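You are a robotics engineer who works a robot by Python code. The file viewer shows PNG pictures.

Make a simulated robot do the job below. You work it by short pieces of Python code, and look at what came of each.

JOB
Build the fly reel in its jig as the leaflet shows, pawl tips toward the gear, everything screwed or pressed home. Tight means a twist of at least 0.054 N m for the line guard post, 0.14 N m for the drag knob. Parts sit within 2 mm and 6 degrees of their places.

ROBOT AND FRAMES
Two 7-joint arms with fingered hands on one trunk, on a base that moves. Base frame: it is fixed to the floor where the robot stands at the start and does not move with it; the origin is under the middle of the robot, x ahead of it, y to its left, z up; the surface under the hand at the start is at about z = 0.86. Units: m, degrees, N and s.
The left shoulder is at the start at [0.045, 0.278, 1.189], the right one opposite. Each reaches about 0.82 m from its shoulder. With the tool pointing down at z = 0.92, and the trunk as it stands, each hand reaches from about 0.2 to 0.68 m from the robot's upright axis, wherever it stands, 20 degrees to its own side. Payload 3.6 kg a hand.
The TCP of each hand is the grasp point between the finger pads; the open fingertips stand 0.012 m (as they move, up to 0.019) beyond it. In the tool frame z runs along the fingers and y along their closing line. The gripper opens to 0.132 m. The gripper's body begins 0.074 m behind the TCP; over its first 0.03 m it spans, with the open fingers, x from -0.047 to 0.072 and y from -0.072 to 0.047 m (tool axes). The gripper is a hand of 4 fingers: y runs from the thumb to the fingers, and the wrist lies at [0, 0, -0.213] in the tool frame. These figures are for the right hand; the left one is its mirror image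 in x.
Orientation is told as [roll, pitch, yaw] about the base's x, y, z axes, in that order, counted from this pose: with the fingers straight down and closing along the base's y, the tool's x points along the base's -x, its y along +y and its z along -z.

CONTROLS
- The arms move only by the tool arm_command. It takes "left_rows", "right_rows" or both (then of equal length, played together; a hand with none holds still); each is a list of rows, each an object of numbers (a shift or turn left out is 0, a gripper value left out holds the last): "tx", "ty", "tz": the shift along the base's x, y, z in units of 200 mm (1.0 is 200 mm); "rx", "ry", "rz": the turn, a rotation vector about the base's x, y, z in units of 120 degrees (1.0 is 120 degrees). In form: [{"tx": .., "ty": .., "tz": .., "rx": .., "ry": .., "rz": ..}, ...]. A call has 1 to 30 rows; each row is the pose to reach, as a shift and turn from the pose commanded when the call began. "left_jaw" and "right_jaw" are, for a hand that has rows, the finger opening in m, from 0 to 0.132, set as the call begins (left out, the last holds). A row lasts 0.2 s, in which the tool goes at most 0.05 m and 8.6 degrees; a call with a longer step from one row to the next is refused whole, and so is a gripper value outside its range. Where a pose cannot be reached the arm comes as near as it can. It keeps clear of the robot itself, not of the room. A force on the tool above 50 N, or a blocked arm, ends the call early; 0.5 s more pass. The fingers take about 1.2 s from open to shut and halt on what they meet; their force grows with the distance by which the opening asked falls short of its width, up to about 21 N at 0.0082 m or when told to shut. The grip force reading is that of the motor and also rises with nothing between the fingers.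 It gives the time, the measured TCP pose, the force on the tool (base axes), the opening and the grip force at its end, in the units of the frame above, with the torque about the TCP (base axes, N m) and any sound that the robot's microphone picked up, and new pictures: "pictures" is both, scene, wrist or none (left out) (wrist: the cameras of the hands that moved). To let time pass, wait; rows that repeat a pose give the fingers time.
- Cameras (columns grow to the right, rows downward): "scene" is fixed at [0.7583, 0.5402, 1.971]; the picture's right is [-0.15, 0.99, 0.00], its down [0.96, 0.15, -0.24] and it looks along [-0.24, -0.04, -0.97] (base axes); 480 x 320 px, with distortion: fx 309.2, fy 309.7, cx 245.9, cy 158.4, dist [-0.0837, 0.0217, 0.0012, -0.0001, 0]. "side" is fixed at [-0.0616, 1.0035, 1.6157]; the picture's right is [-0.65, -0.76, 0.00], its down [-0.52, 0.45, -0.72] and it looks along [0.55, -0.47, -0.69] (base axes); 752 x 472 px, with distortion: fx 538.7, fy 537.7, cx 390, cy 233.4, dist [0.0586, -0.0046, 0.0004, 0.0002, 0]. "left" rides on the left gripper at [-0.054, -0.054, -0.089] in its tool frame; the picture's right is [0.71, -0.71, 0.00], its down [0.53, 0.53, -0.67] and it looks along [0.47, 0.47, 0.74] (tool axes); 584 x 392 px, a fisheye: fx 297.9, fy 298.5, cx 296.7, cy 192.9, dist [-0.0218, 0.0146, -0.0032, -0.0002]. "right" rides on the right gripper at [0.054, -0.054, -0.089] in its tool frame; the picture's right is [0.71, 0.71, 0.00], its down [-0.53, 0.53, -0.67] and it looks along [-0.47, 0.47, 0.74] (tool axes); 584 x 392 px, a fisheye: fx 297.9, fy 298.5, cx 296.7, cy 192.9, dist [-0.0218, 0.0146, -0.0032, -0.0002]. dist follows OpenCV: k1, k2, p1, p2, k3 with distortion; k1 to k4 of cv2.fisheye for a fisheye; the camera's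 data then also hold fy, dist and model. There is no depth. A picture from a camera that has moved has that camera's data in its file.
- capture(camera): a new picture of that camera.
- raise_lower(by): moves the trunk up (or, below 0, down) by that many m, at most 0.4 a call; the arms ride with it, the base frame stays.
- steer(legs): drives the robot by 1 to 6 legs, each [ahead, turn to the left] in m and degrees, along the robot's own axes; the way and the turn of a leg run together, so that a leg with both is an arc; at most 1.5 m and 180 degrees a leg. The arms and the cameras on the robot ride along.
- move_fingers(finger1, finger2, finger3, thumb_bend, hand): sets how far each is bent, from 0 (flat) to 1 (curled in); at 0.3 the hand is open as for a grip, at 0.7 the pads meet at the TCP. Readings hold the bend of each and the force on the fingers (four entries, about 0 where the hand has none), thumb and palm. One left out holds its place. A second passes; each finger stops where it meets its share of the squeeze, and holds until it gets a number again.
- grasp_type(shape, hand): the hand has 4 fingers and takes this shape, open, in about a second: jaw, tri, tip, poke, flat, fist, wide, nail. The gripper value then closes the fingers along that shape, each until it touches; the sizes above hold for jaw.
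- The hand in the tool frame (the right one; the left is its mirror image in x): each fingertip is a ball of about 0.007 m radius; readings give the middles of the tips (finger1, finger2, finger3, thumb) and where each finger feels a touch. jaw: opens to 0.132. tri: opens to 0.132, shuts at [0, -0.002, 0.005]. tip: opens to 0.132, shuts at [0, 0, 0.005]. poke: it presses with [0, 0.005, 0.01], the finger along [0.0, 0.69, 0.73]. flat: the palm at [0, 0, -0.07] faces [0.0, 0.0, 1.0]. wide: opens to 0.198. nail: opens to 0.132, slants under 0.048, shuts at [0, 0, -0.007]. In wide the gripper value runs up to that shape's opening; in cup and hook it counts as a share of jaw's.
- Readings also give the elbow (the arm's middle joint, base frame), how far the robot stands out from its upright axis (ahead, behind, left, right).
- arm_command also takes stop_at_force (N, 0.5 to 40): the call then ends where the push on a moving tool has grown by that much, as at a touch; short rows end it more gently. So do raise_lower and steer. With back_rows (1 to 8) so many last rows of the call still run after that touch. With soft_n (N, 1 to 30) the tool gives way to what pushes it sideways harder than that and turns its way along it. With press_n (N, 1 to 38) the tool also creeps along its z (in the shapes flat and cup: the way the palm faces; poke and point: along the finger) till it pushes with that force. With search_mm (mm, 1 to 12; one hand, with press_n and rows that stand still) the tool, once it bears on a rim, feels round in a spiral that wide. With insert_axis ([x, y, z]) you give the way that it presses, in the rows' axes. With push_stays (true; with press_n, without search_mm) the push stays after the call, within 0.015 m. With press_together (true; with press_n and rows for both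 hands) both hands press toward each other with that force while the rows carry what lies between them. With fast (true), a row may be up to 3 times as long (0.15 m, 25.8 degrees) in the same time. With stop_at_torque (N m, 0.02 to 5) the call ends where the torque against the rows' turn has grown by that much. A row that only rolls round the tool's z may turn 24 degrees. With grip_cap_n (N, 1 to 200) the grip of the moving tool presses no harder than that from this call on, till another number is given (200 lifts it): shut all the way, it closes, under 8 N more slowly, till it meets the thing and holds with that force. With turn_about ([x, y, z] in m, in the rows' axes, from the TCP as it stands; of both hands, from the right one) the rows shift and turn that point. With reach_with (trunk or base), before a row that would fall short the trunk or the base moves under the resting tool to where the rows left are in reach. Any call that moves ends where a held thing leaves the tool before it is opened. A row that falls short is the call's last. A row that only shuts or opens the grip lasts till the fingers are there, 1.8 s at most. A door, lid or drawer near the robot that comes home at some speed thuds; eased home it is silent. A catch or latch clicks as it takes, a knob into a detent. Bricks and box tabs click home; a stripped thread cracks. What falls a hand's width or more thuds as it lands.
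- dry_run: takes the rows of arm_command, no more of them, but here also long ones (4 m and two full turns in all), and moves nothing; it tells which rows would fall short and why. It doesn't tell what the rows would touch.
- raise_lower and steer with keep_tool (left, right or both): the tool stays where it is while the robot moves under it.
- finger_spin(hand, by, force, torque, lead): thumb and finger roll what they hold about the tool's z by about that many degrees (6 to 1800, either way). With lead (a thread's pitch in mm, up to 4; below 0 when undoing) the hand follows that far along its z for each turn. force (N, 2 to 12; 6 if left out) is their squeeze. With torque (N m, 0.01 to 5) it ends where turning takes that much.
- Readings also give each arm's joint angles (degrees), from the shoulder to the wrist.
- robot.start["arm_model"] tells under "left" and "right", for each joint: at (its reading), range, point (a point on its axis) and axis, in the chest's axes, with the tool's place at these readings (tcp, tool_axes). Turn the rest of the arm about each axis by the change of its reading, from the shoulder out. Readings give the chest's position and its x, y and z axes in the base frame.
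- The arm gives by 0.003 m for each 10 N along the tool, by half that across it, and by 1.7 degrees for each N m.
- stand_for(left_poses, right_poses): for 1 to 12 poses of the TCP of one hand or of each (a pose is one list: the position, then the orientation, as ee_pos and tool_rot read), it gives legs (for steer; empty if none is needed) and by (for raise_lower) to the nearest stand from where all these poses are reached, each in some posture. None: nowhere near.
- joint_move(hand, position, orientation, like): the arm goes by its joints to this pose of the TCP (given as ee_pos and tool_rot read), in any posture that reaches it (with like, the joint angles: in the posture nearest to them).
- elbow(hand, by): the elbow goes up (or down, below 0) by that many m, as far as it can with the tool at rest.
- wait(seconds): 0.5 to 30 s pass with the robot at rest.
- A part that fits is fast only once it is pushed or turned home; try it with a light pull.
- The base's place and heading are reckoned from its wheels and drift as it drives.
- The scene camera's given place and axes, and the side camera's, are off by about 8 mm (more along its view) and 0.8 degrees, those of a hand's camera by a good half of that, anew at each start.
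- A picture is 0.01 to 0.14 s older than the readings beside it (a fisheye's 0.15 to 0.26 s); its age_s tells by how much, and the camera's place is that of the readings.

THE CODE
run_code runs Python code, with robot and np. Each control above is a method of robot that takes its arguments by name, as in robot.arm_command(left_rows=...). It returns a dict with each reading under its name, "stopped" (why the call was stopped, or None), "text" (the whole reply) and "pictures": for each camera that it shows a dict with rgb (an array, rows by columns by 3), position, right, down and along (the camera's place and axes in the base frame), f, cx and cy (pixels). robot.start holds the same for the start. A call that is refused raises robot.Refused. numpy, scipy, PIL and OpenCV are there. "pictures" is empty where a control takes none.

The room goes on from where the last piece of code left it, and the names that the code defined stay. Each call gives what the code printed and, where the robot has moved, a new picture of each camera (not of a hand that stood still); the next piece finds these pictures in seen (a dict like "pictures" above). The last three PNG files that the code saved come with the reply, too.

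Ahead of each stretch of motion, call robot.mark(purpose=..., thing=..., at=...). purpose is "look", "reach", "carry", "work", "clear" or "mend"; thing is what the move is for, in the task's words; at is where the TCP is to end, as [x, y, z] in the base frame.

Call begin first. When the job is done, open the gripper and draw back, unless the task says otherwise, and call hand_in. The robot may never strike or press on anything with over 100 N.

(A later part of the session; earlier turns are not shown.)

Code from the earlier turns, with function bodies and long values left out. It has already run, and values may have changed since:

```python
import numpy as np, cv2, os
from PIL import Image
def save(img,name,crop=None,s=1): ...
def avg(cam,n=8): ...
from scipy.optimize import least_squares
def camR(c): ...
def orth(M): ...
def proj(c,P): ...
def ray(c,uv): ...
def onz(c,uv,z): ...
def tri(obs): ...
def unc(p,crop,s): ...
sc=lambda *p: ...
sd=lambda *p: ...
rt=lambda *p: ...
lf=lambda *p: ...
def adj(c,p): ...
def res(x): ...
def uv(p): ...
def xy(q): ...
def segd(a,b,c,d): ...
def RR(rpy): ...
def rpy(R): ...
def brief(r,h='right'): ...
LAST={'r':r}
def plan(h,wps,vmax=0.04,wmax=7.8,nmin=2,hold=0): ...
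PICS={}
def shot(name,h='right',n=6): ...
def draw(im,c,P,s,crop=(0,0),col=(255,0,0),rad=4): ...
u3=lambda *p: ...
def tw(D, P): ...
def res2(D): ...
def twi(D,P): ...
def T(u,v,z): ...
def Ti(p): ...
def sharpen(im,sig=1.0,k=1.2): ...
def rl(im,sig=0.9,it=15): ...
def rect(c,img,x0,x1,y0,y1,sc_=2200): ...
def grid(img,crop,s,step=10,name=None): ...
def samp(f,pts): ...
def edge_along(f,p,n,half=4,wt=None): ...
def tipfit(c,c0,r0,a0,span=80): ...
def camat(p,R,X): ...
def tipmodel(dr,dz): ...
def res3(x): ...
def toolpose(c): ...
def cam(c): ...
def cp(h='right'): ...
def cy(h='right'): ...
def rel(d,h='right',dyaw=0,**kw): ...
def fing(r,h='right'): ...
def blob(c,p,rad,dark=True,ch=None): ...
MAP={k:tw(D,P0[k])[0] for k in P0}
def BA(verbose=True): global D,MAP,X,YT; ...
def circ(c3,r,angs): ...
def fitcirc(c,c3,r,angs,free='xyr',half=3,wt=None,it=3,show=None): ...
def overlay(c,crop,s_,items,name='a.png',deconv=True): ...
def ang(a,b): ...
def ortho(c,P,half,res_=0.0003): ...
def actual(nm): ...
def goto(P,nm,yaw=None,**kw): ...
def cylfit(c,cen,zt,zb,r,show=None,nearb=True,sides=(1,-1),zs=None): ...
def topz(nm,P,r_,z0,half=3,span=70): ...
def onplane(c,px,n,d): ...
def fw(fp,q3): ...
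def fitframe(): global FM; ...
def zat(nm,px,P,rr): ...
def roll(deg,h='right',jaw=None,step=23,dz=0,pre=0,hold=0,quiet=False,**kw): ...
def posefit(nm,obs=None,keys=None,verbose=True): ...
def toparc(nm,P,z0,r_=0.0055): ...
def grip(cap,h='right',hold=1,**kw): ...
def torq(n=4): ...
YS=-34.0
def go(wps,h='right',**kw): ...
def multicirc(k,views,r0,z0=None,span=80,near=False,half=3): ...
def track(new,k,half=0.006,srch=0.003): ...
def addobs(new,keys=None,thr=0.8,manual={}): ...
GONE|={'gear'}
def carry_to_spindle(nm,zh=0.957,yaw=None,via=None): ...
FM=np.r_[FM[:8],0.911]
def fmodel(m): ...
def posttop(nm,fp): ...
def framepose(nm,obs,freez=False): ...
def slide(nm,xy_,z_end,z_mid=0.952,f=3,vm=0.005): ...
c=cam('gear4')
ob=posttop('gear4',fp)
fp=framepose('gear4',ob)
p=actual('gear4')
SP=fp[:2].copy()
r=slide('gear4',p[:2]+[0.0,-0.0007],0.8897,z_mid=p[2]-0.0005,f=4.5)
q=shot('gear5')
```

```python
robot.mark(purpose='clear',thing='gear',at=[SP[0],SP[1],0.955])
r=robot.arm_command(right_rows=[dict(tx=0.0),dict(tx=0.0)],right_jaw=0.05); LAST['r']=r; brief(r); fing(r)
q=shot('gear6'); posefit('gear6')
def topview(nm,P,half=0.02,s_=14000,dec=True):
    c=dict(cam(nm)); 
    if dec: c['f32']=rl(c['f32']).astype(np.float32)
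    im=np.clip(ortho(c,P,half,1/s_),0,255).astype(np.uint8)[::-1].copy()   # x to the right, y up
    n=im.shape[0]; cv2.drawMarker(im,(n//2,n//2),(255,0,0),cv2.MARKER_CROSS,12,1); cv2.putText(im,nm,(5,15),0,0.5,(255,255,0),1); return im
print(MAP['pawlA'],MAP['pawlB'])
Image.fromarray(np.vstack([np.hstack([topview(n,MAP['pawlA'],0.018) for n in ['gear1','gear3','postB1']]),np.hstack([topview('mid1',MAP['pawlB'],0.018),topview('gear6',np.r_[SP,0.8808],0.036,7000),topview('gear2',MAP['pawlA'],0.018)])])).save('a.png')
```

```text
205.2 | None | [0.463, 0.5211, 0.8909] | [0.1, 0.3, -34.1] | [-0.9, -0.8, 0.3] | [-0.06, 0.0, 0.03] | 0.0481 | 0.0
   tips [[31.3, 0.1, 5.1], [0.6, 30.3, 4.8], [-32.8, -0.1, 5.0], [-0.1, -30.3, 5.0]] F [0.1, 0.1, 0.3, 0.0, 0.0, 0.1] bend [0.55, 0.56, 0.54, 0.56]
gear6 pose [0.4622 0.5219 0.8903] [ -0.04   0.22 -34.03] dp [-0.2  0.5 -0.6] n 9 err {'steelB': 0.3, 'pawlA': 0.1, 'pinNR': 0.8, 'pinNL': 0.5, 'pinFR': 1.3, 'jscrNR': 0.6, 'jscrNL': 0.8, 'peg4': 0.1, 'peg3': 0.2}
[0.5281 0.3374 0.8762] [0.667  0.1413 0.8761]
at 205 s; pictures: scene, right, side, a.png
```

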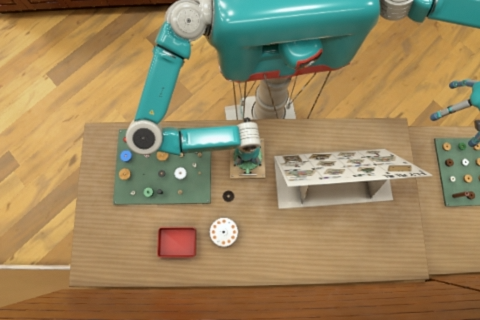

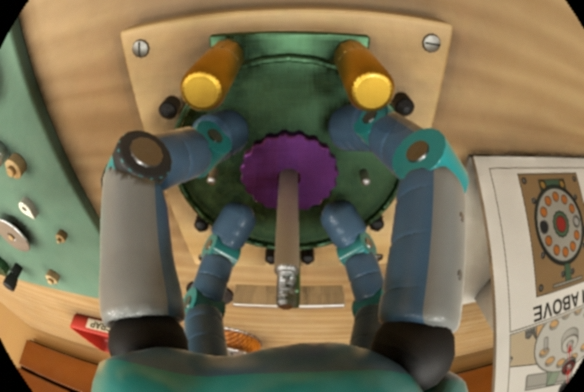

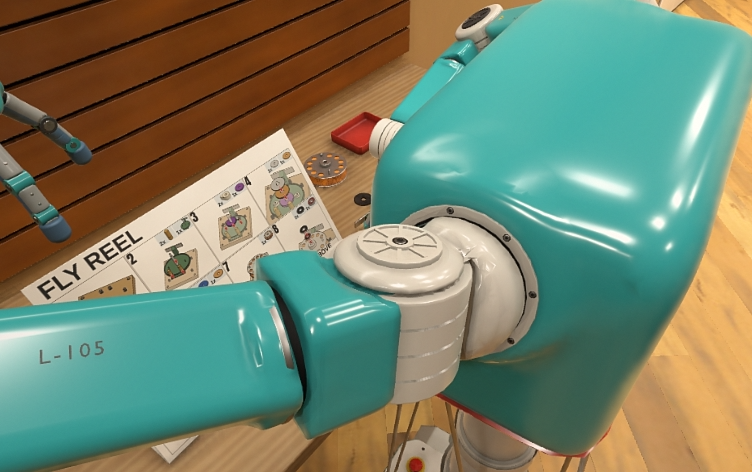

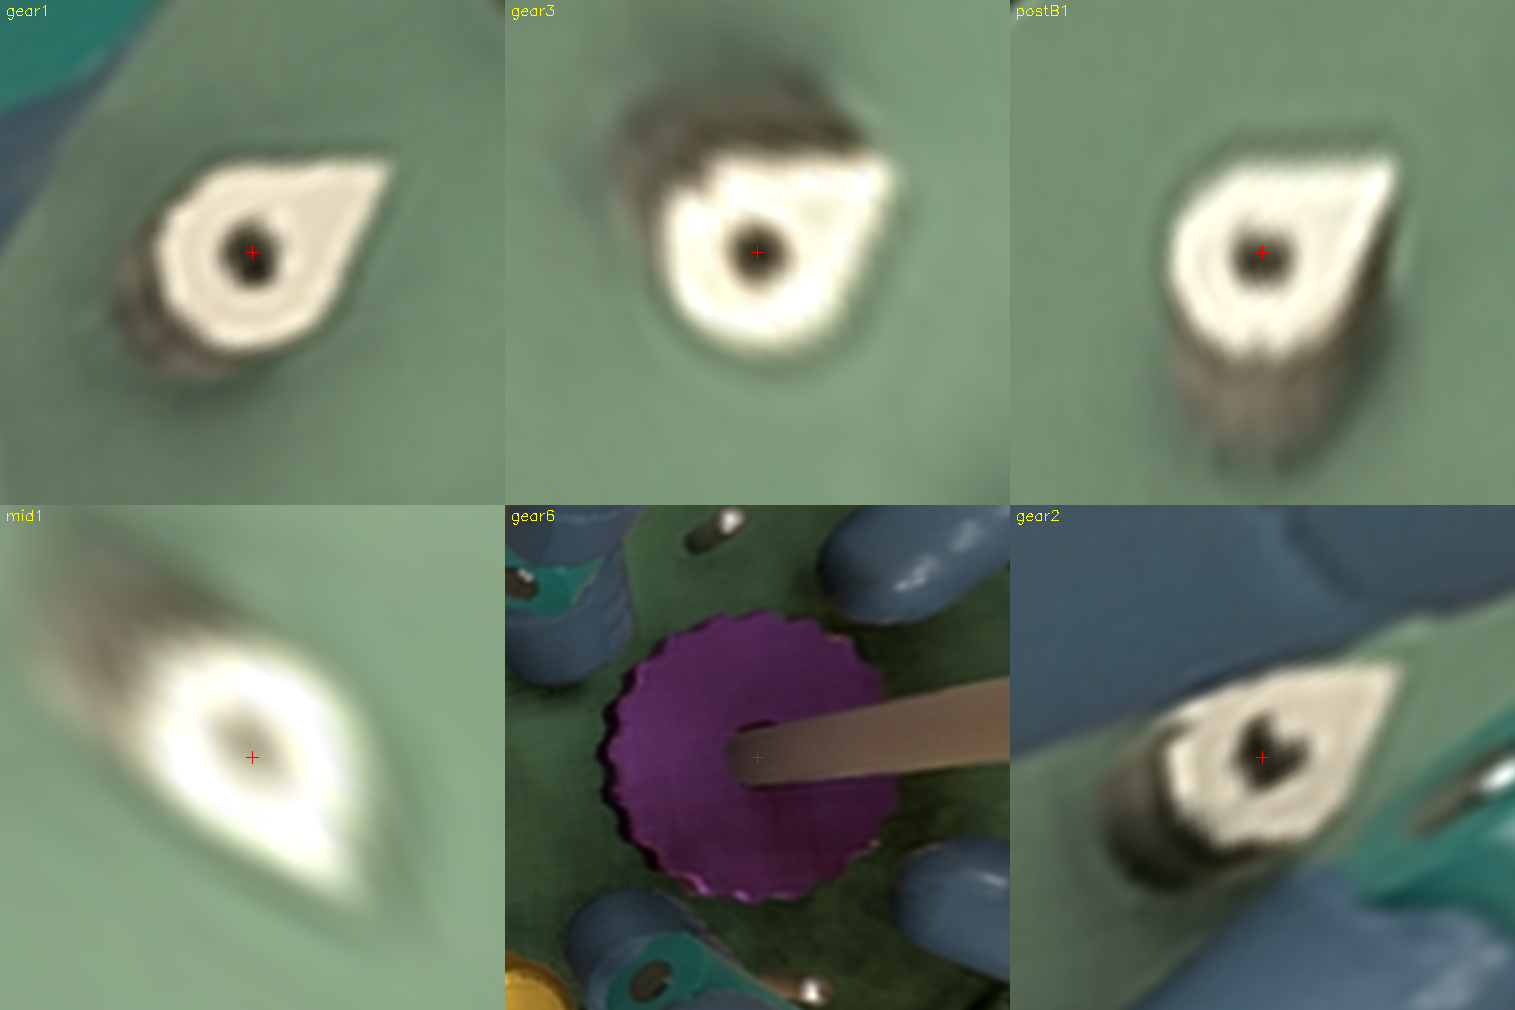

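```python
pw=MAP['pawlA']; robot.mark(purpose='reach',thing='pawl',at=[pw[0],pw[1],0.881])
p0=cp(); off=PICS['gear6']['cmd'][0]-actual('gear6'); print(off)
W=[(p0+[0,0,0.035],YS),(p0+[0,0,0.066],YS+3),([0.485,0.45,0.962],-12),(np.array([pw[0],pw[1],0.912])+off,10)]
r=go(W,hold=1)
r=robot.move_fingers(finger1=0.0,finger3=0.0,finger2=0.625,thumb_bend=0.625,hand='right'); LAST['r']=r; brief(r); fing(r)
q=shot('pwA1'); posefit('pwA1'); overlay(cam(q),(0,0,584,330),3,[]);
```

```text
[ 0.0002 -0.0005 -0.0006]
207.8 | None | [0.5283, 0.3388, 0.912] | [0.3, 0.6, 9.7] | [0.2, -0.5, 0.0] | [-0.01, 0.02, -0.02] | 0.0498 | 0.2
   meas-cmd mm [0.  1.9 0.6] elbow [0.4727, 0.102, 1.2813] q [51.9, 78.2, -87.3, 124.1, 65.0, -59.7, -17.5]
    ["right joints allow a turn about the tool's z of: [200.0, -160.0]"]
209.1 | None | [0.5283, 0.339, 0.9121] | [0.3, 0.5, 9.6] | [0.9, 0.3, 0.2] | [0.0, 0.01, 0.01] | 0.0355 | 0.1
   tips [[46.3, 0.4, 7.1], [0.3, 25.9, 6.6], [-46.6, -0.2, 5.8], [0.2, -19.6, 5.0]] F [0.0, 0.1, 0.0, 0.0, 0.0, 0.1] bend [0.46, 0.59, 0.46, 0.61]
pwA1 pose [0.5283 0.3386 0.9111] [0.29 0.44 9.63] dp [ 0.5  0.6 -0.4] n 8 err {'steelA': 1.3, 'steelB': 1.2, 'spring': 0.3, 'pawlA': 0.1, 'blackw': 0.1, 'pinNR': 2.0, 'jscrNR': 0.4, 'peg3': 1.0}
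at 209 s; pictures: scene, right, side, a.png
```

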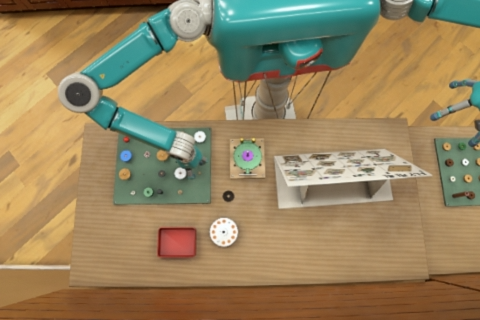

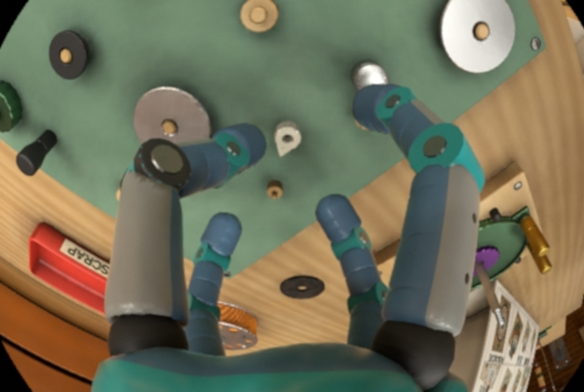

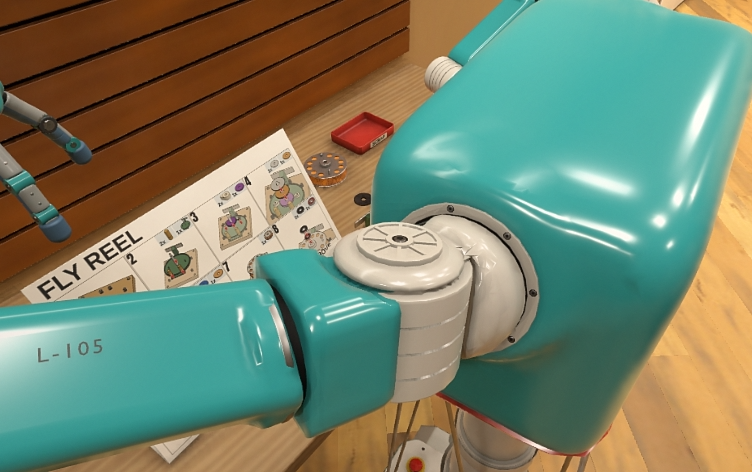

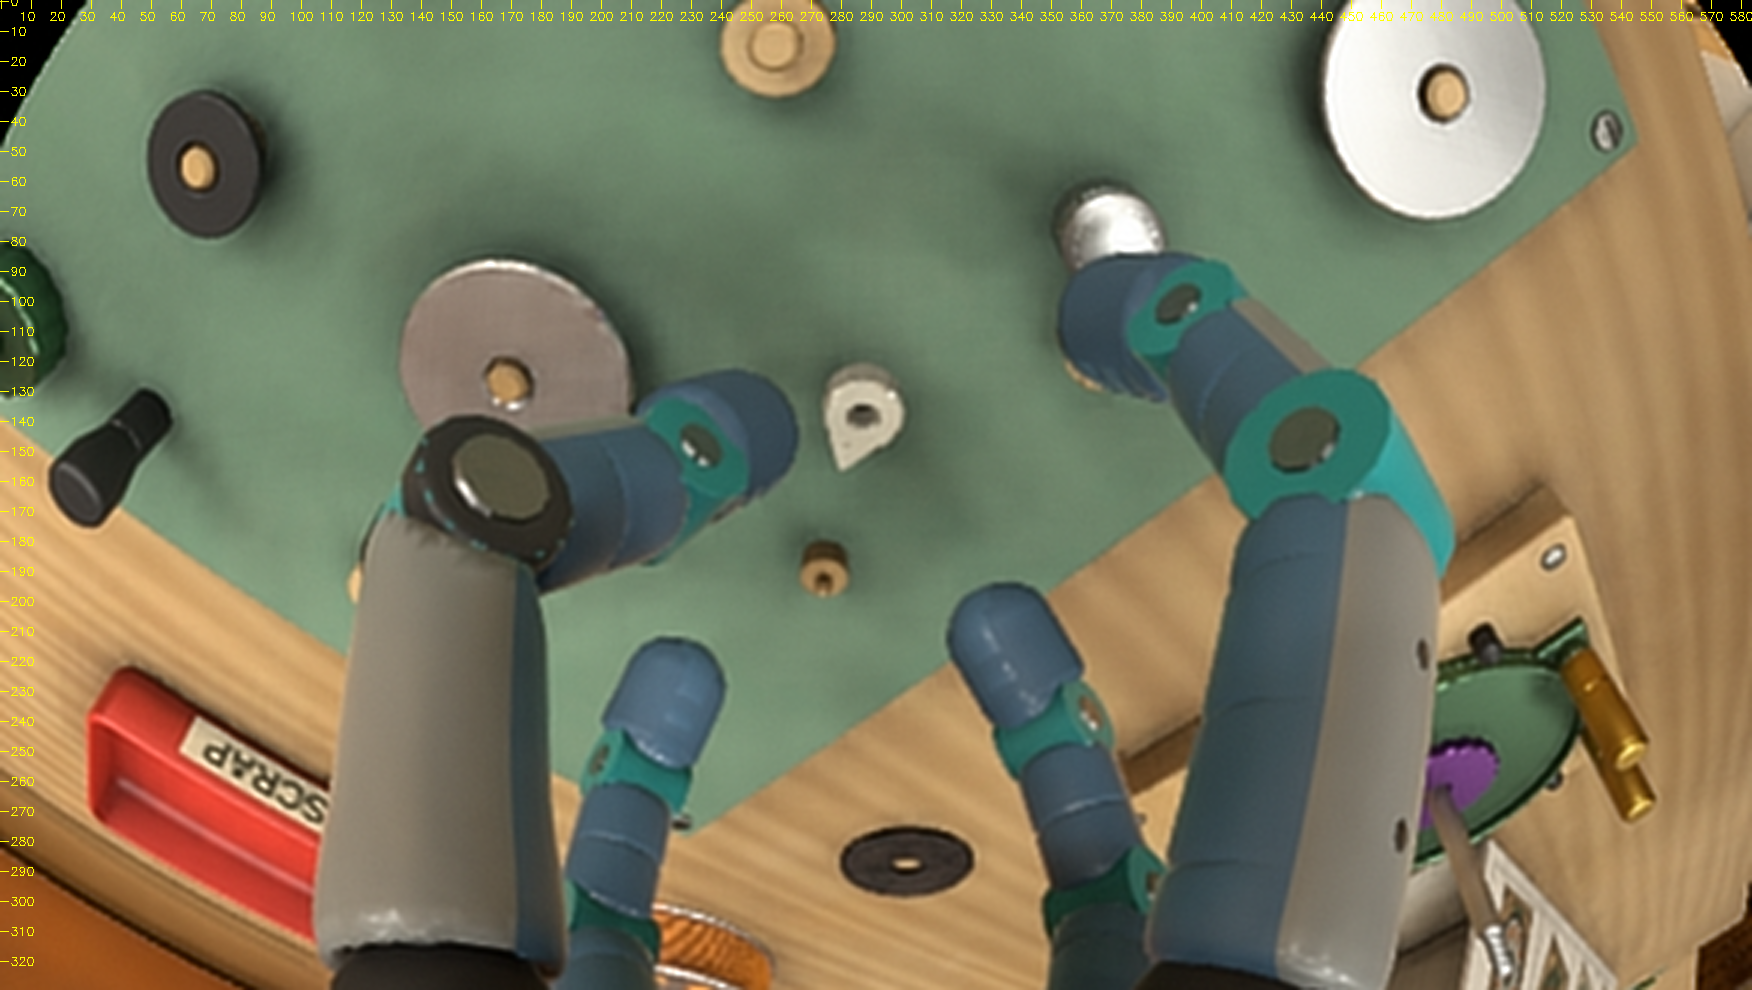

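```python
print('\n'.join(l for l in r['text'].split('\n') if not l.startswith('left')))
r=robot.wait(seconds=0.5); LAST['r']=r; fing(r)
```

```text
time: 209.1
right_ee_pos: [0.5283, 0.339, 0.9121]
right_tool_rot: [0.3, 0.5, 9.6]
right_contact_force: [0.9, 0.3, 0.2]
right_mean force: [0.07, -0.15, -0.12]
right_ft_torque: [0.0, 0.01, 0.01]
right_finger_gap: 0.0355
right_finger_force: 0.1
right_shape: fingers
right_bend: [0.46, 0.59, 0.46, 0.61]
right_finger forces: [0.0, 0.1, 0.0, 0.0, 0.0, 0.1]
right_fingertips: [[0.0463, 0.0004, 0.0071], [0.0003, 0.0259, 0.0066], [-0.0466, -0.0002, 0.0058], [0.0002, -0.0196, 0.005]]
right_joint angles: [52.0, 78.2, -87.3, 124.1, 65.0, -59.7, -17.5]
right_elbow: [0.4727, 0.102, 1.2813]
trunk travel left (down, up): [-0.574, 0.101]
robot x, y, heading: [0.1293, 0.5741, 18.3]
stands out: [0.464, 0.26, 0.601, 0.633]
chest position: [0.1297, 0.5762, 1.2989]
chest axes: [[0.9488, 0.3159, -0.0031], [-0.3159, 0.9488, 0.0], [0.003, 0.001, 1.0]]
   tips [[53.5, -0.7, 6.0], [0.0, 20.2, 5.7], [-54.2, -0.1, 5.9], [0.2, -19.6, 5.0]] F [0.0, 0.0, 0.1, 0.1, 0.0, 0.0] bend [0.41, 0.62, 0.41, 0.62]
at 210 s; pictures: scene, right, side
```

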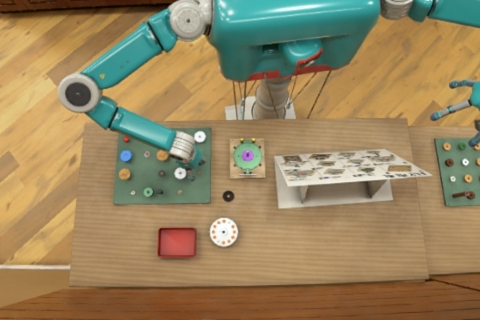

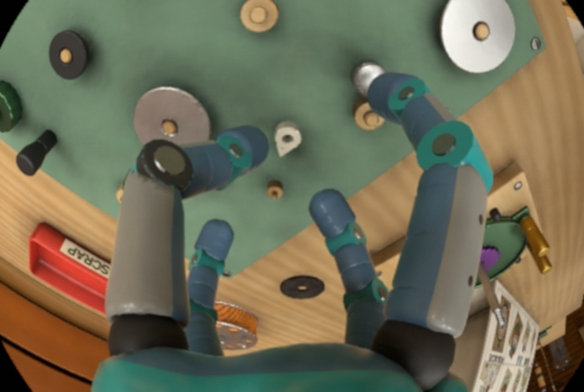

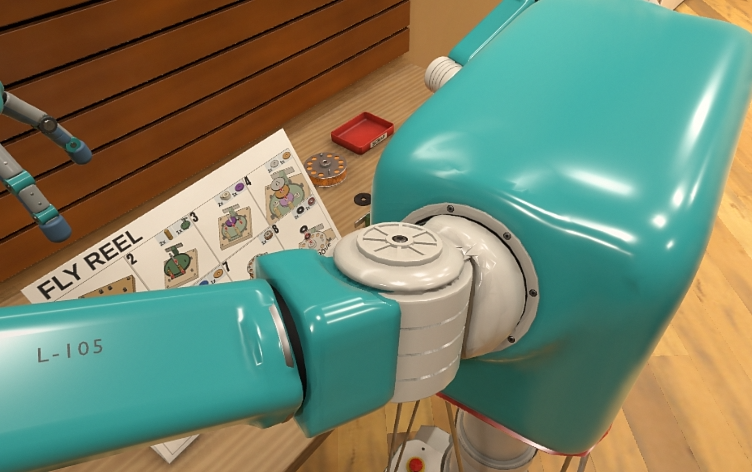

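```python
def pawlfit(nm,P,th,show=None,free='xyt',mask=None,R_=0.0066,L=0.012):
    c=cam(nm); x=np.r_[P[:3],np.radians(th)]; a0=np.arccos(R_/L); idx=['xyzt'.index(k) for k in free]
    t=np.linspace(0.1,0.8,7); T1=R_*np.array([np.cos(a0),np.sin(a0)]); tip=np.array([L,0])
    aa=np.linspace(a0,2*np.pi-a0,24)
    pts=np.vstack([T1+(tip-T1)*t[:,None],(T1+(tip-T1)*t[:,None])*[1,-1],R_*np.c_[np.cos(aa),np.sin(aa)]])
    nrm=np.vstack([np.tile(T1/R_,(7,1)),np.tile(T1/R_*[1,-1],(7,1)),np.c_[np.cos(aa),np.sin(aa)]])
    def W(x,q2):
        c_,s_=np.cos(x[3]),np.sin(x[3]); return np.c_[x[0]+c_*q2[:,0]-s_*q2[:,1],x[1]+s_*q2[:,0]+c_*q2[:,1],np.full(len(q2),x[2])]
    for it in range(4):
        p=proj(c,W(x,pts)); tg=proj(c,W(x,pts+1e-4*np.c_[-nrm[:,1],nrm[:,0]]))-p; tg/=np.linalg.norm(tg,axis=1)[:,None]; n=np.c_[tg[:,1],-tg[:,0]]
        n*=np.sign(((proj(c,W(x,pts+1e-4*nrm))-p)*n).sum(1))[:,None]
        ok=np.ones(len(p),bool) if mask is None else mask(p)
        e=np.array([edge_along(c['f32'],a,b,3.5 if it==0 else 2,np.array([-1,-1,-1.]))[0] for a,b in zip(p,n)])
        def f(y):
            z=x.copy(); z[idx]=y[:-1]; return (((proj(c,W(z,pts))-e)*n).sum(1)+y[-1])[ok]
        o=least_squares(f,np.r_[x[idx],0],loss='cauchy',f_scale=0.3,x_scale=[0.001]*(len(idx)-1)+[0.1,1]); x[idx]=o.x[:-1]
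    if show is not None: show.append((e[ok],proj(c,W(x,np.vstack([pts,[[0,0],[L,0]]])))))
    return x[:3],round(np.degrees(x[3]),1),round(o.x[-1],2),round(float(np.median(abs(o.fun))),2)
sh=[]; fA=pawlfit('pwA1',MAP['pawlA'],35,sh); print(fA,pawlfit('gear1',MAP['pawlA'],35))
r=goto([fA[0][0],fA[0][1],0.897],'pwA1',yaw=fA[1]-25,vmax=0.008,hold=4,grip_cap_n=200); fing(r)
q=shot('pwA2'); posefit('pwA2'); sh=[]; fA=pawlfit('pwA2',MAP['pawlA'],35,sh); print(fA,fA[0]-actual('pwA2'))
overlay(cam(q),(220,100,360,230),7,sh);
```

```text
(array([0.528 , 0.3372, 0.8762]), np.float64(33.8), np.float64(-0.35), 0.23) (array([0.528 , 0.3371, 0.8762]), np.float64(33.8), np.float64(-0.19), 0.12)
211.5 | None | [0.5285, 0.3376, 0.8976] | [0.2, 0.5, 8.5] | [-0.3, 0.4, 0.1] | [0.02, 0.0, -0.04] | 0.084 | 0.1
   meas-cmd mm [0.5 2.1 0.3] elbow [0.4743, 0.1019, 1.2729] q [50.5, 77.0, -87.7, 122.5, 63.6, -58.7, -16.5]
    ["right joints allow a turn about the tool's z of: [230.0, -180.0]"]
   tips [[95.6, -0.1, -10.2], [0.0, 20.2, 5.7], [-92.2, -0.2, -8.0], [0.2, -19.6, 5.0]] F [0.0, 0.0, 0.0, 0.0, 0.0, 0.0] bend [0.06, 0.62, 0.1, 0.62]
pwA2 pose [0.5277 0.3372 0.8977] [0.22 0.4  8.66] dp [-0.5 -0.  -0.2] n 5 err {'matscrew_FL': 0.0, 'spring': 0.0, 'pawlA': 0.3, 'blackw': 0.2, 'peg3': 0.6}
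(array([0.5278, 0.3371, 0.8762]), np.float64(33.4), np.float64(-0.35), 0.16) [ 0.0002 -0.     -0.0215]
at 211 s; pictures: scene, right, side, a.png
```

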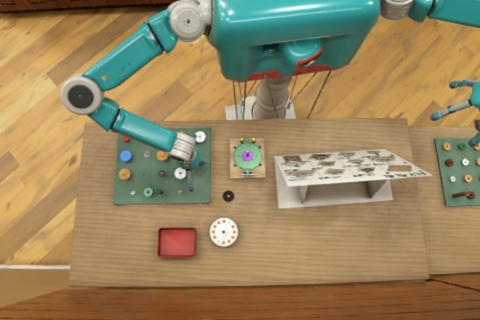

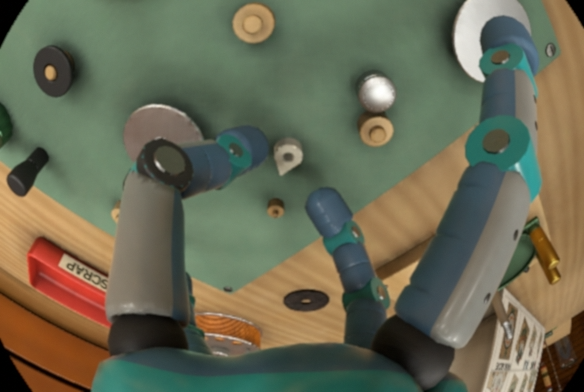

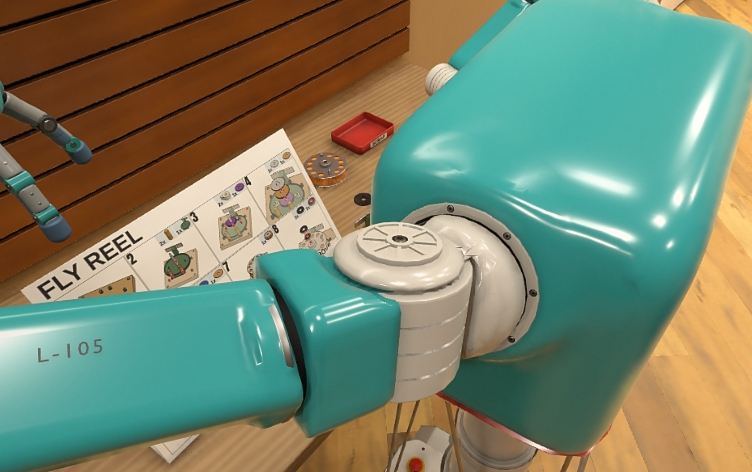

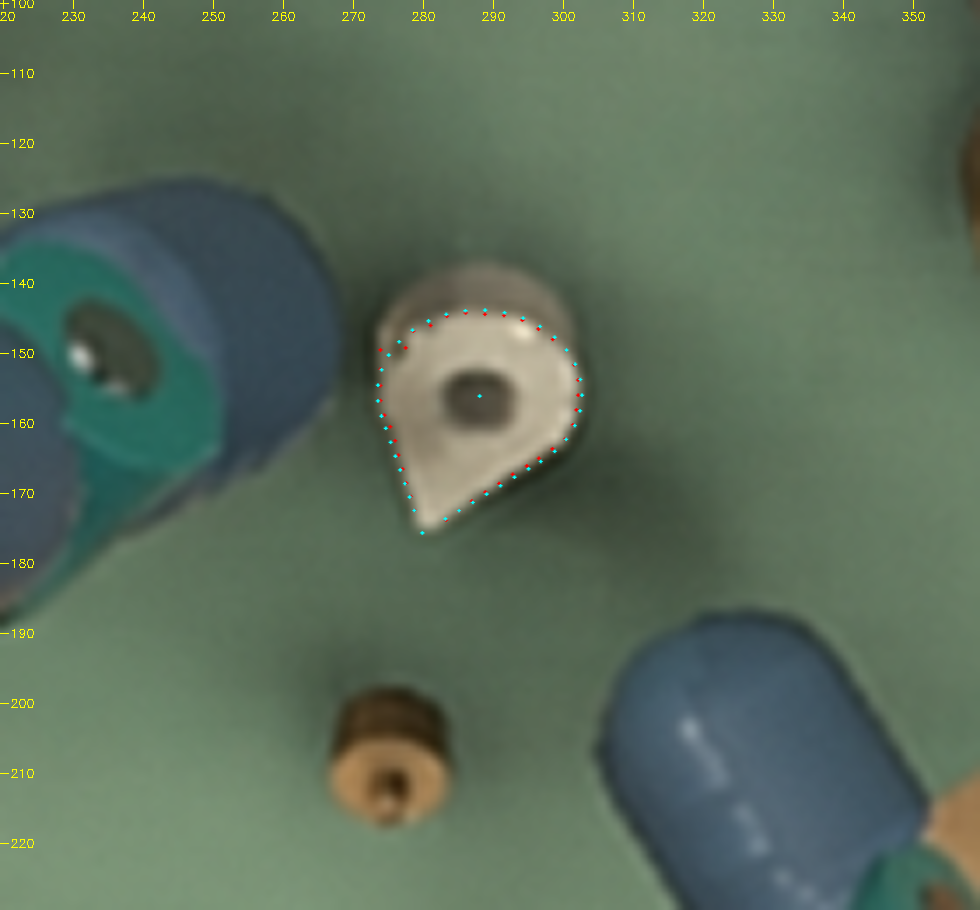

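```python
p0=cp(); o0=PICS['pwA2']['cmd'][0]-actual('pwA2')
r=go([(p0+[0,0,-0.011],cy()),(p0+[0,0,-0.019],cy())],vmax=0.003,stop_at_force=2,grip_cap_n=5); fing(r)
q=shot('pwA3'); posefit('pwA3'); sh=[]; fA=pawlfit('pwA3',MAP['pawlA'],35,sh); print(fA,fA[0]-actual('pwA3'))
overlay(cam(q),(220,100,360,230),7,sh);
```

```text
213.5 | stopped in row 8 (right hand): the force on the tool changed by as much as was asked; the commanded pose now lies on the row's line, as far along as the tool got | [0.5292, 0.3362, 0.8814] | [0.1, 0.5, 8.5] | [1.3, -1.1, 2.7] | [-0.05, -0.01, -0.02] | 0.0883 | 1.2
   meas-cmd mm [1.2 0.7 3.1] elbow [0.4773, 0.1055, 1.2607] q [49.1, 75.3, -88.1, 120.3, 62.0, -57.7, -16.4]
    ["right joints allow a turn about the tool's z of: [240.0, -180.0]", "stopped in row 8 (right hand): the force on the tool changed by as much as was asked; the commanded pose now lies on the row's line, as far along as the tool got"]
   tips [[100.0, 0.0, -12.9], [0.0, 20.2, 5.7], [-91.6, 0.4, -7.3], [0.2, -19.6, 5.0]] F [0.0, 0.1, 0.0, 0.0, 1.9, 0.1] bend [0.0, 0.62, 0.11, 0.61]
pwA3 pose [0.5284 0.3367 0.8824] [0.16 0.4  8.57] dp [-0.2  0.6  0.6] n 6 err {'matscrew_FL': 0.1, 'spring': 0.2, 'pawlA': 0.2, 'blackw': 0.2, 'jscrNR': 0.3, 'peg3': 0.4}
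(array([0.5279, 0.3373, 0.8762]), np.float64(34.1), np.float64(-0.3), 0.19) [-0.0005  0.0005 -0.0063]
at 214 s; pictures: scene, right, side, a.png
```

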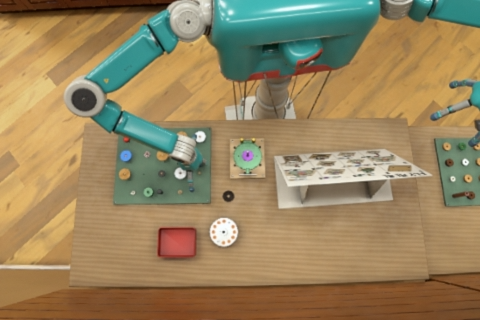

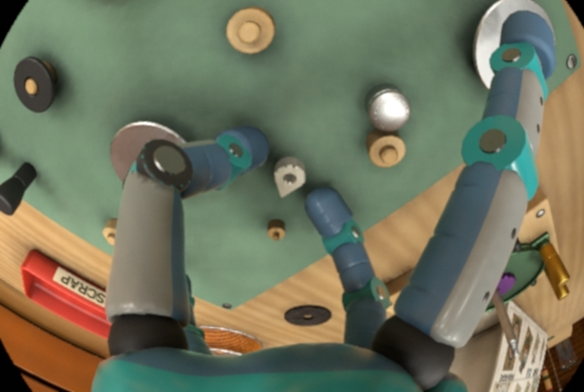

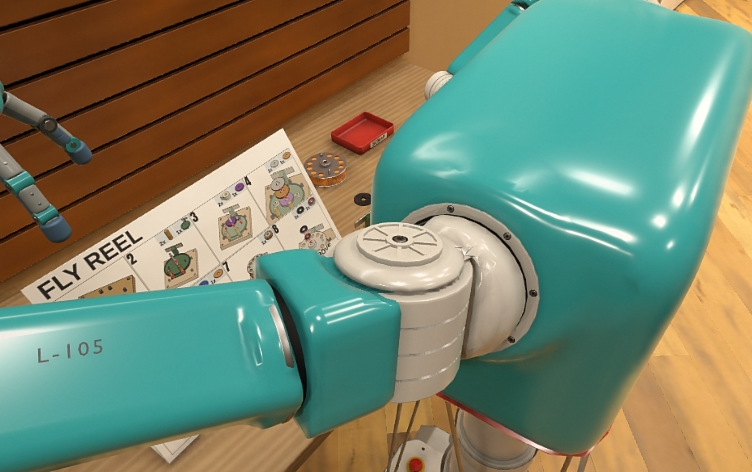

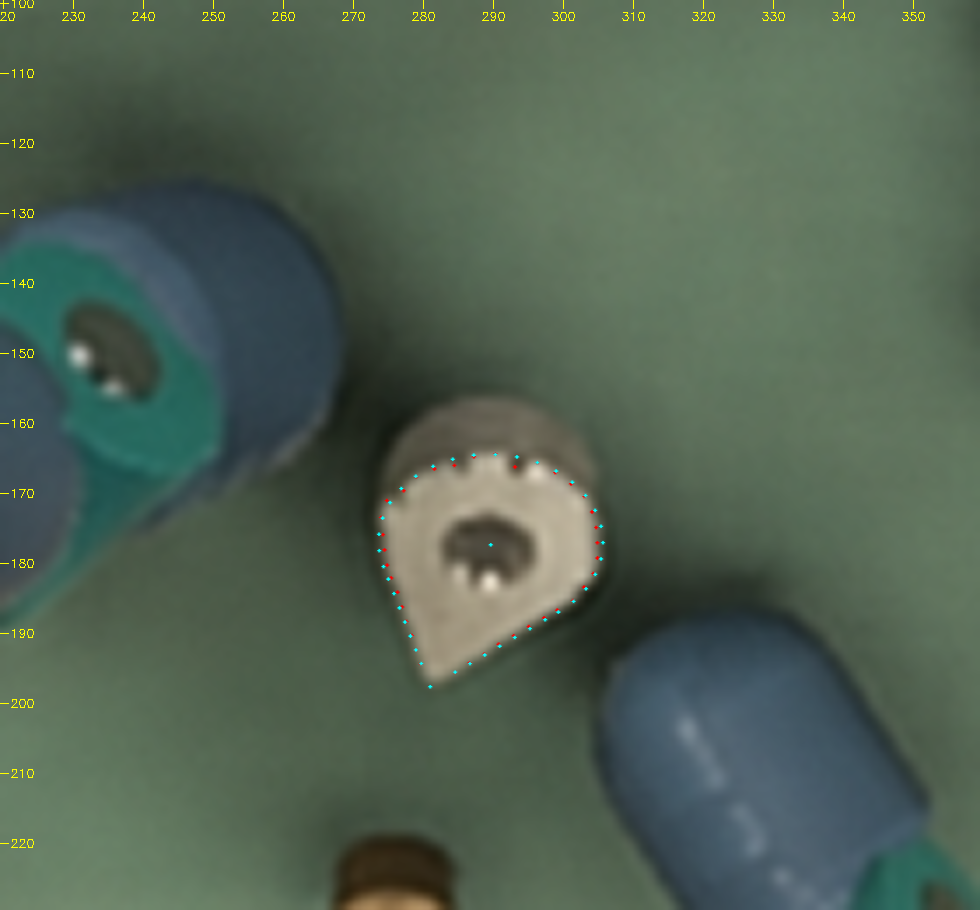

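```python
r=robot.move_fingers(finger2=0.75,thumb_bend=0.75,hand='right'); LAST['r']=r; brief(r); fing(r); print(r.get('right_touch'))
q=shot('pwA4'); overlay(cam(q),(220,100,360,230),6,[]);
```

```text
214.8 | None | [0.5288, 0.3361, 0.8814] | [0.1, 0.5, 8.5] | [0.7, -1.0, 1.6] | [-0.04, -0.03, -0.01] | 0.0877 | 0.9
   tips [[100.0, 0.0, -12.9], [0.0, 15.0, 5.0], [-90.2, -0.3, -5.6], [0.5, -15.8, 4.8]] F [0.0, 0.4, 0.0, 0.1, 1.6, 0.1] bend [0.0, 0.65, 0.13, 0.63]
[None, [-0.0041, 0.0138, 0.0134], None, [-0.0024, -0.0173, 0.012]]
at 215 s; pictures: scene, side, a.png
```

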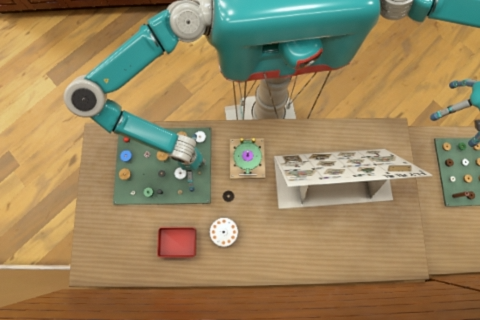

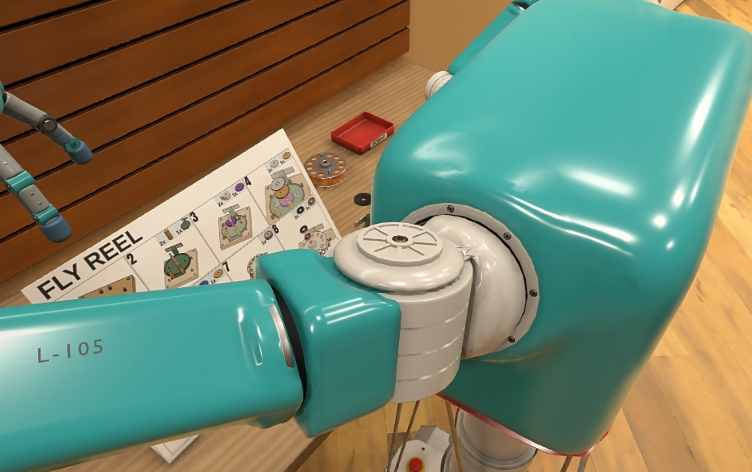

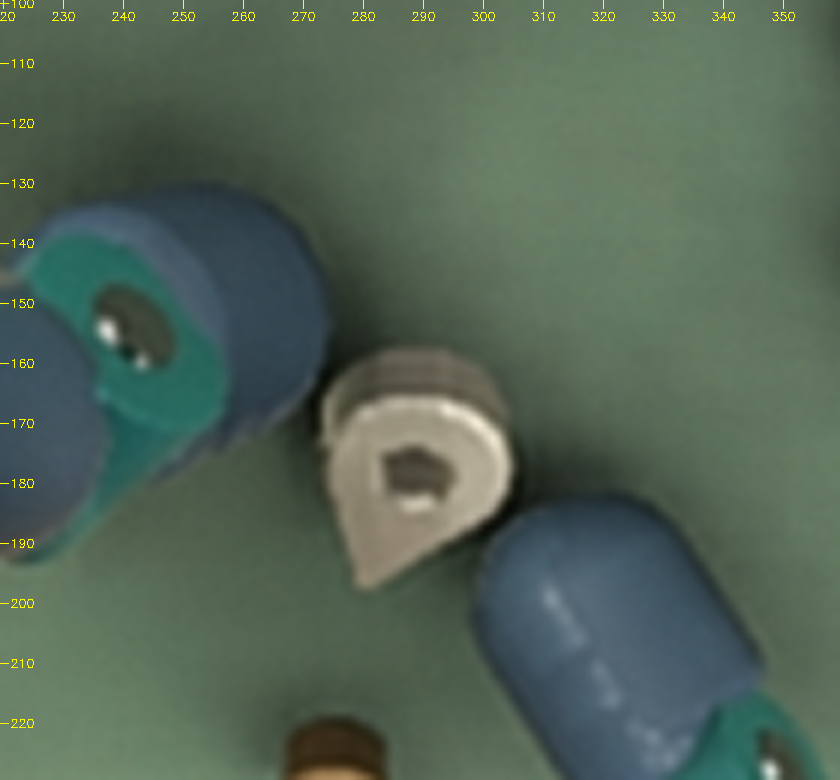

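```python
r=robot.wait(seconds=1.5); LAST['r']=r; brief(r); fing(r); print(r.get('right_touch'))
q=shot('pwA4'); overlay(cam(q),(220,100,360,230),6,[]);
```

```text
216.3 | None | [0.529, 0.3367, 0.8815] | [0.1, 0.5, 8.5] | [-0.4, -1.1, 3.0] | [-0.02, -0.02, 0.0] | 0.0874 | 2.2
   tips [[100.0, 0.0, -12.9], [-0.8, 11.1, 3.6], [-89.2, -0.9, -6.2], [0.4, -12.7, 5.7]] F [0.1, 0.7, 0.0, 0.1, 3.4, 0.0] bend [0.0, 0.68, 0.14, 0.66]
[None, [0.0001, 0.0052, 0.0052], None, [-0.002, -0.0129, 0.0109]]
at 216 s; pictures: scene, side, a.png
```

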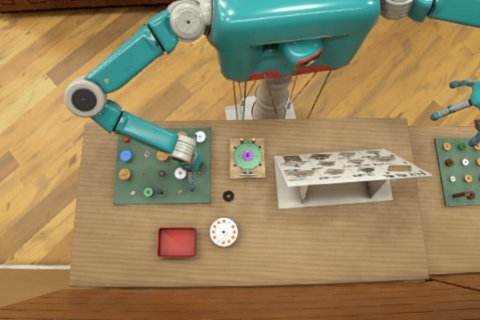

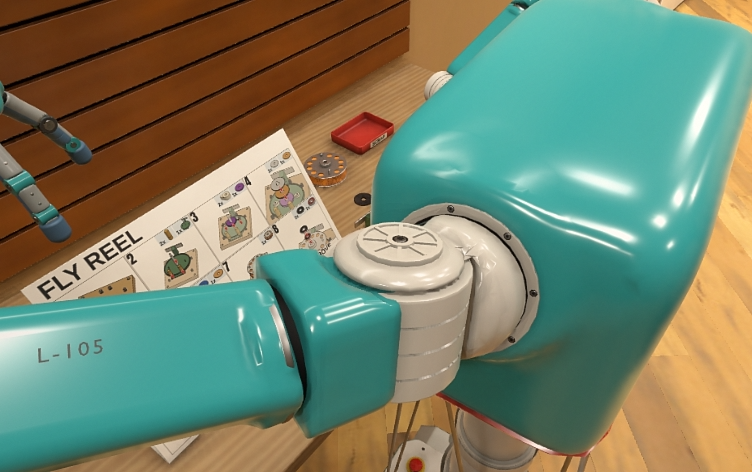

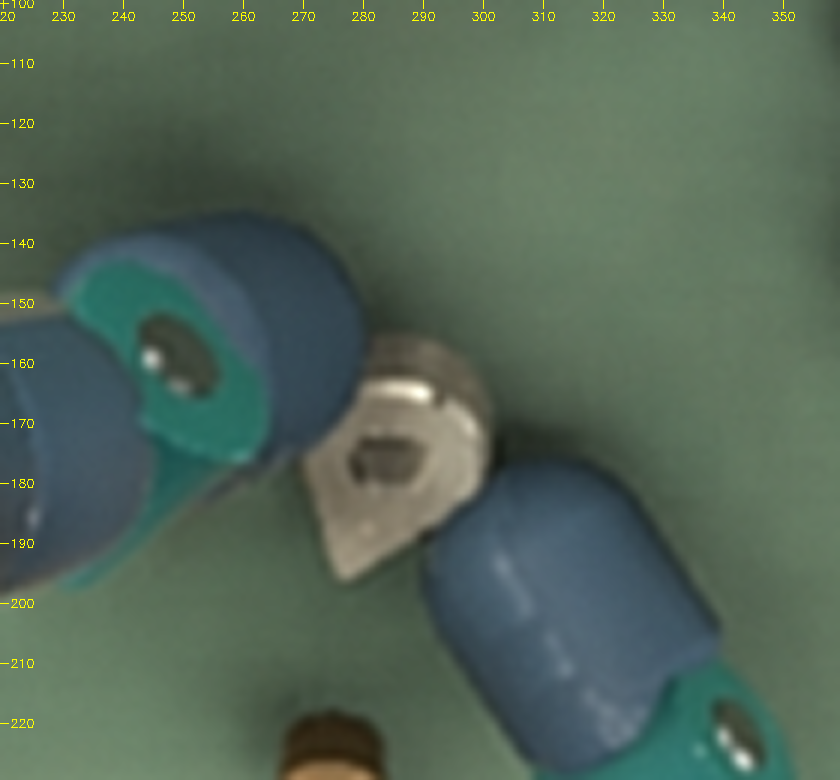

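```python
r=rel([0,0,0.001],hold=4,grip_cap_n=6); fing(r); print(r.get('right_touch'))
q=shot('pwA4'); overlay(cam(q),(220,100,360,230),6,[]);
```

```text
217.5 | None | [0.5274, 0.3372, 0.8837] | [0.2, 0.5, 8.5] | [-0.7, 0.2, -0.1] | [0.03, 0.0, 0.03] | 0.0873 | 1.6
   meas-cmd mm [-1.8  1.   1.3] elbow [0.4722, 0.1054, 1.2649] q [49.1, 75.5, -88.1, 120.4, 62.1, -57.6, -16.5]
    ["right joints allow a turn about the tool's z of: [240.0, -180.0]"]
   tips [[100.0, 0.0, -12.9], [-0.8, 11.3, 5.8], [-89.2, -0.9, -6.2], [0.1, -11.7, 5.2]] F [0.1, 1.2, 0.0, 0.1, 1.2, 0.1] bend [0.0, 0.68, 0.14, 0.66]
[None, [-0.0008, 0.0057, 0.0057], None, [0.0001, -0.0068, 0.0055]]
at 218 s; pictures: scene, side, a.png
```

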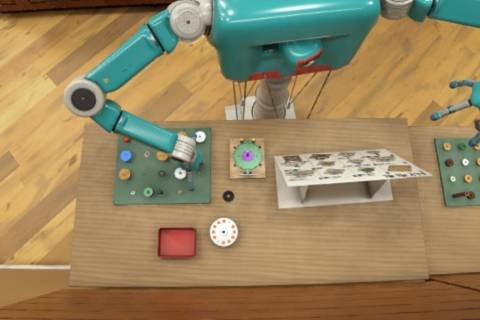

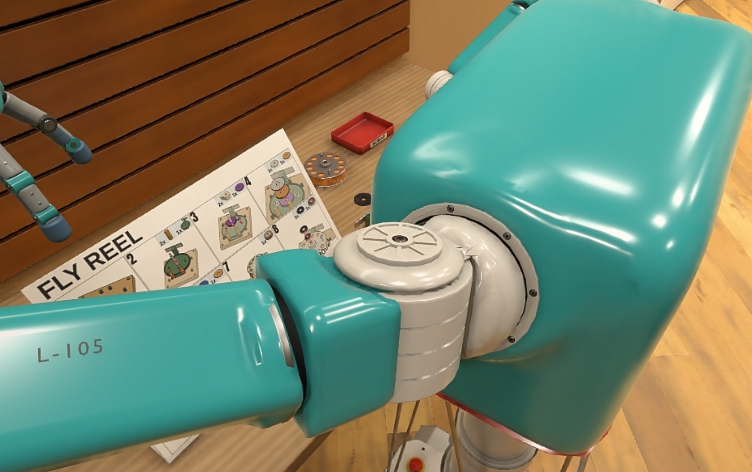

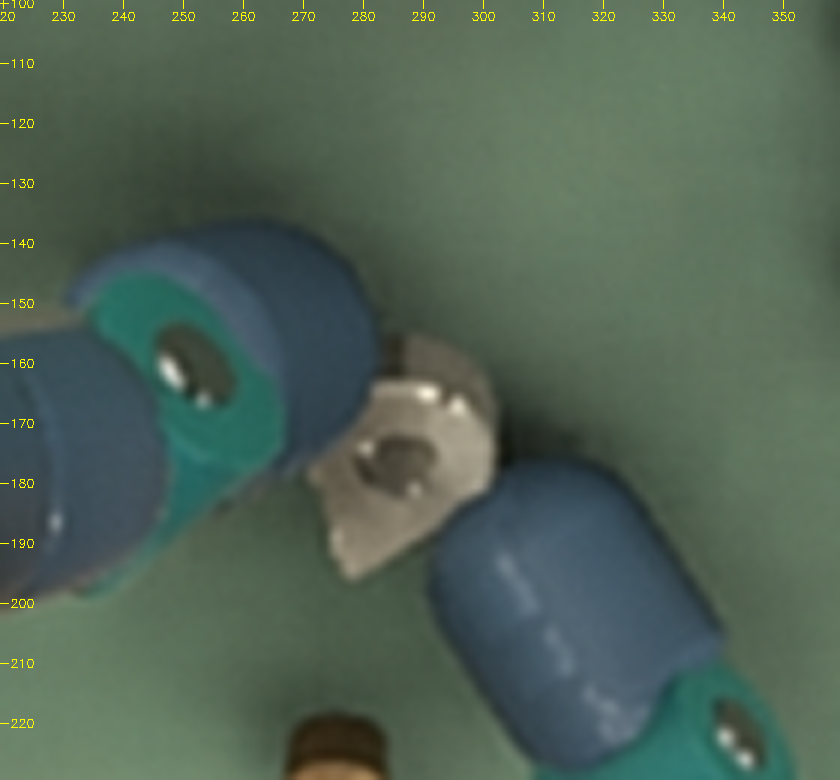

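```python
r=robot.move_fingers(finger2=0.76,thumb_bend=0.76,finger3=0.0,hand='right'); LAST['r']=r; brief(r); fing(r); print(r.get('right_touch'))
q=shot('pwA4'); overlay(cam(q),(220,100,360,230),6,[]);
```

```text
218.4 | None | [0.5274, 0.3373, 0.8838] | [0.2, 0.5, 8.5] | [-1.0, 0.4, 0.3] | [0.04, -0.02, 0.0] | 0.0873 | 2.4
   tips [[100.0, 0.0, -12.9], [-0.8, 11.3, 5.8], [-89.2, -0.9, -6.2], [1.0, -11.1, 5.2]] F [0.1, 2.3, 0.1, 0.1, 2.5, 0.0] bend [0.0, 0.68, 0.14, 0.67]
[None, [-0.0002, 0.007, 0.006], None, [0.0003, -0.0066, 0.0047]]
at 218 s; pictures: scene, side, a.png
```

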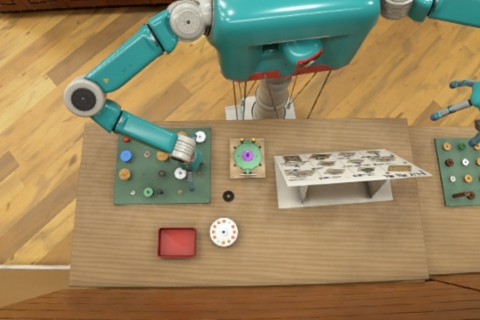

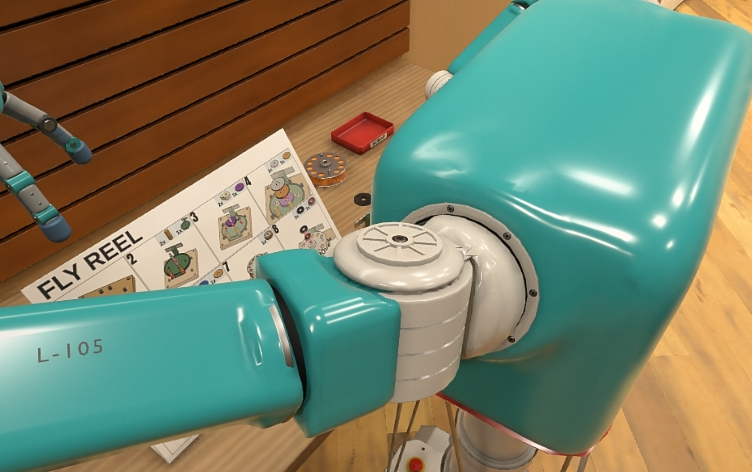

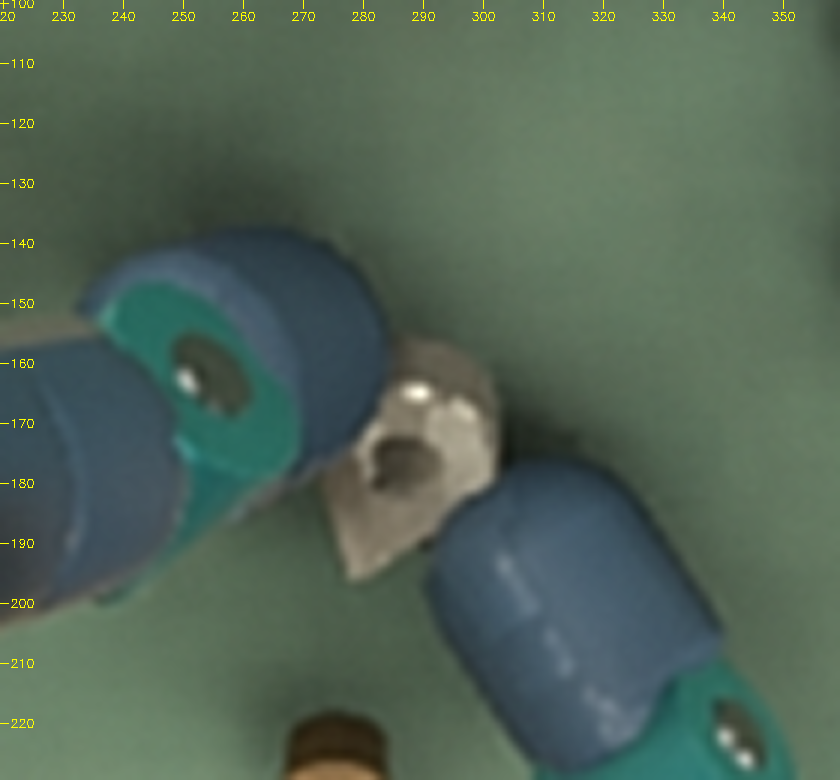

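```python
GONE|={'pawlA'}
ob=posttop('gear6',fp); ob.update({'ppL':(365,180.5),'ppR':(211,181.5)}); 
try: fp=framepose('gear6',ob)
except Exception as e: print(e)
PP=fw(fp,fmodel(FM)['ppR']); print(PP)
robot.mark(purpose='carry',thing='pawl',at=[PP[0],PP[1],0.888])
p0=cp(); YR=75.0
W=[(p0+[0,0,0.012],cy()),(p0+[-0.008,0.025,0.055],cy()+15),([PP[0]+0.006,PP[1]-0.02,0.957],YR-8),([PP[0],PP[1],0.94],YR),([PP[0],PP[1],0.909],YR)]
r=go(W,hold=2,vmax=0.03); fing(r)
q=shot('pwA5'); posefit('pwA5'); c=cam(q)
overlay(c,(100,0,480,300),4,[(proj(c,[MAP[k] for k in MAP]),proj(c,[fw(fp,v) for v in fmodel(FM).values()]))]);
grid(rl(q['f32']),(245,120,335,215),10,name='b.png');
```

```text
frame [0.4644 0.5224] 9.86 postz 0.9117 [-0.2 -0.   1.1  2.  -0.1 -0.5]
[0.4701 0.4898 0.8841]
219.5 | stopped in row 4 (right hand): the held thing left the tool; the commanded pose is now the measured one | [0.528, 0.3447, 0.917] | [0.4, 0.5, 13.7] | [0.1, 0.3, 0.1] | [-0.01, -0.01, -0.02] | 0.0866 | 0.0
   meas-cmd mm [  57.9 -145.1    8. ] elbow [0.4752, 0.1022, 1.2811] q [52.5, 77.9, -86.6, 125.0, 65.6, -61.0, -20.6]
    ["right joints allow a turn about the tool's z of: [200.0, -160.0]", 'stopped in row 4 (right hand): the held thing left the tool; the commanded pose is now the measured one']
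   tips [[100.0, 0.0, -12.9], [-0.4, 7.0, 3.2], [-89.2, -0.9, -6.2], [0.1, -8.9, 4.1]] F [0.1, 0.0, 0.1, 0.0, 0.0, 0.0] bend [0.0, 0.71, 0.14, 0.68]
pwA5 pose [0.528  0.3446 0.9174] [ 0.37  0.36 24.75] dp [0. 0. 0.] n 0 err {}
at 219 s; pictures: scene, right, side, a.png, b.png
```

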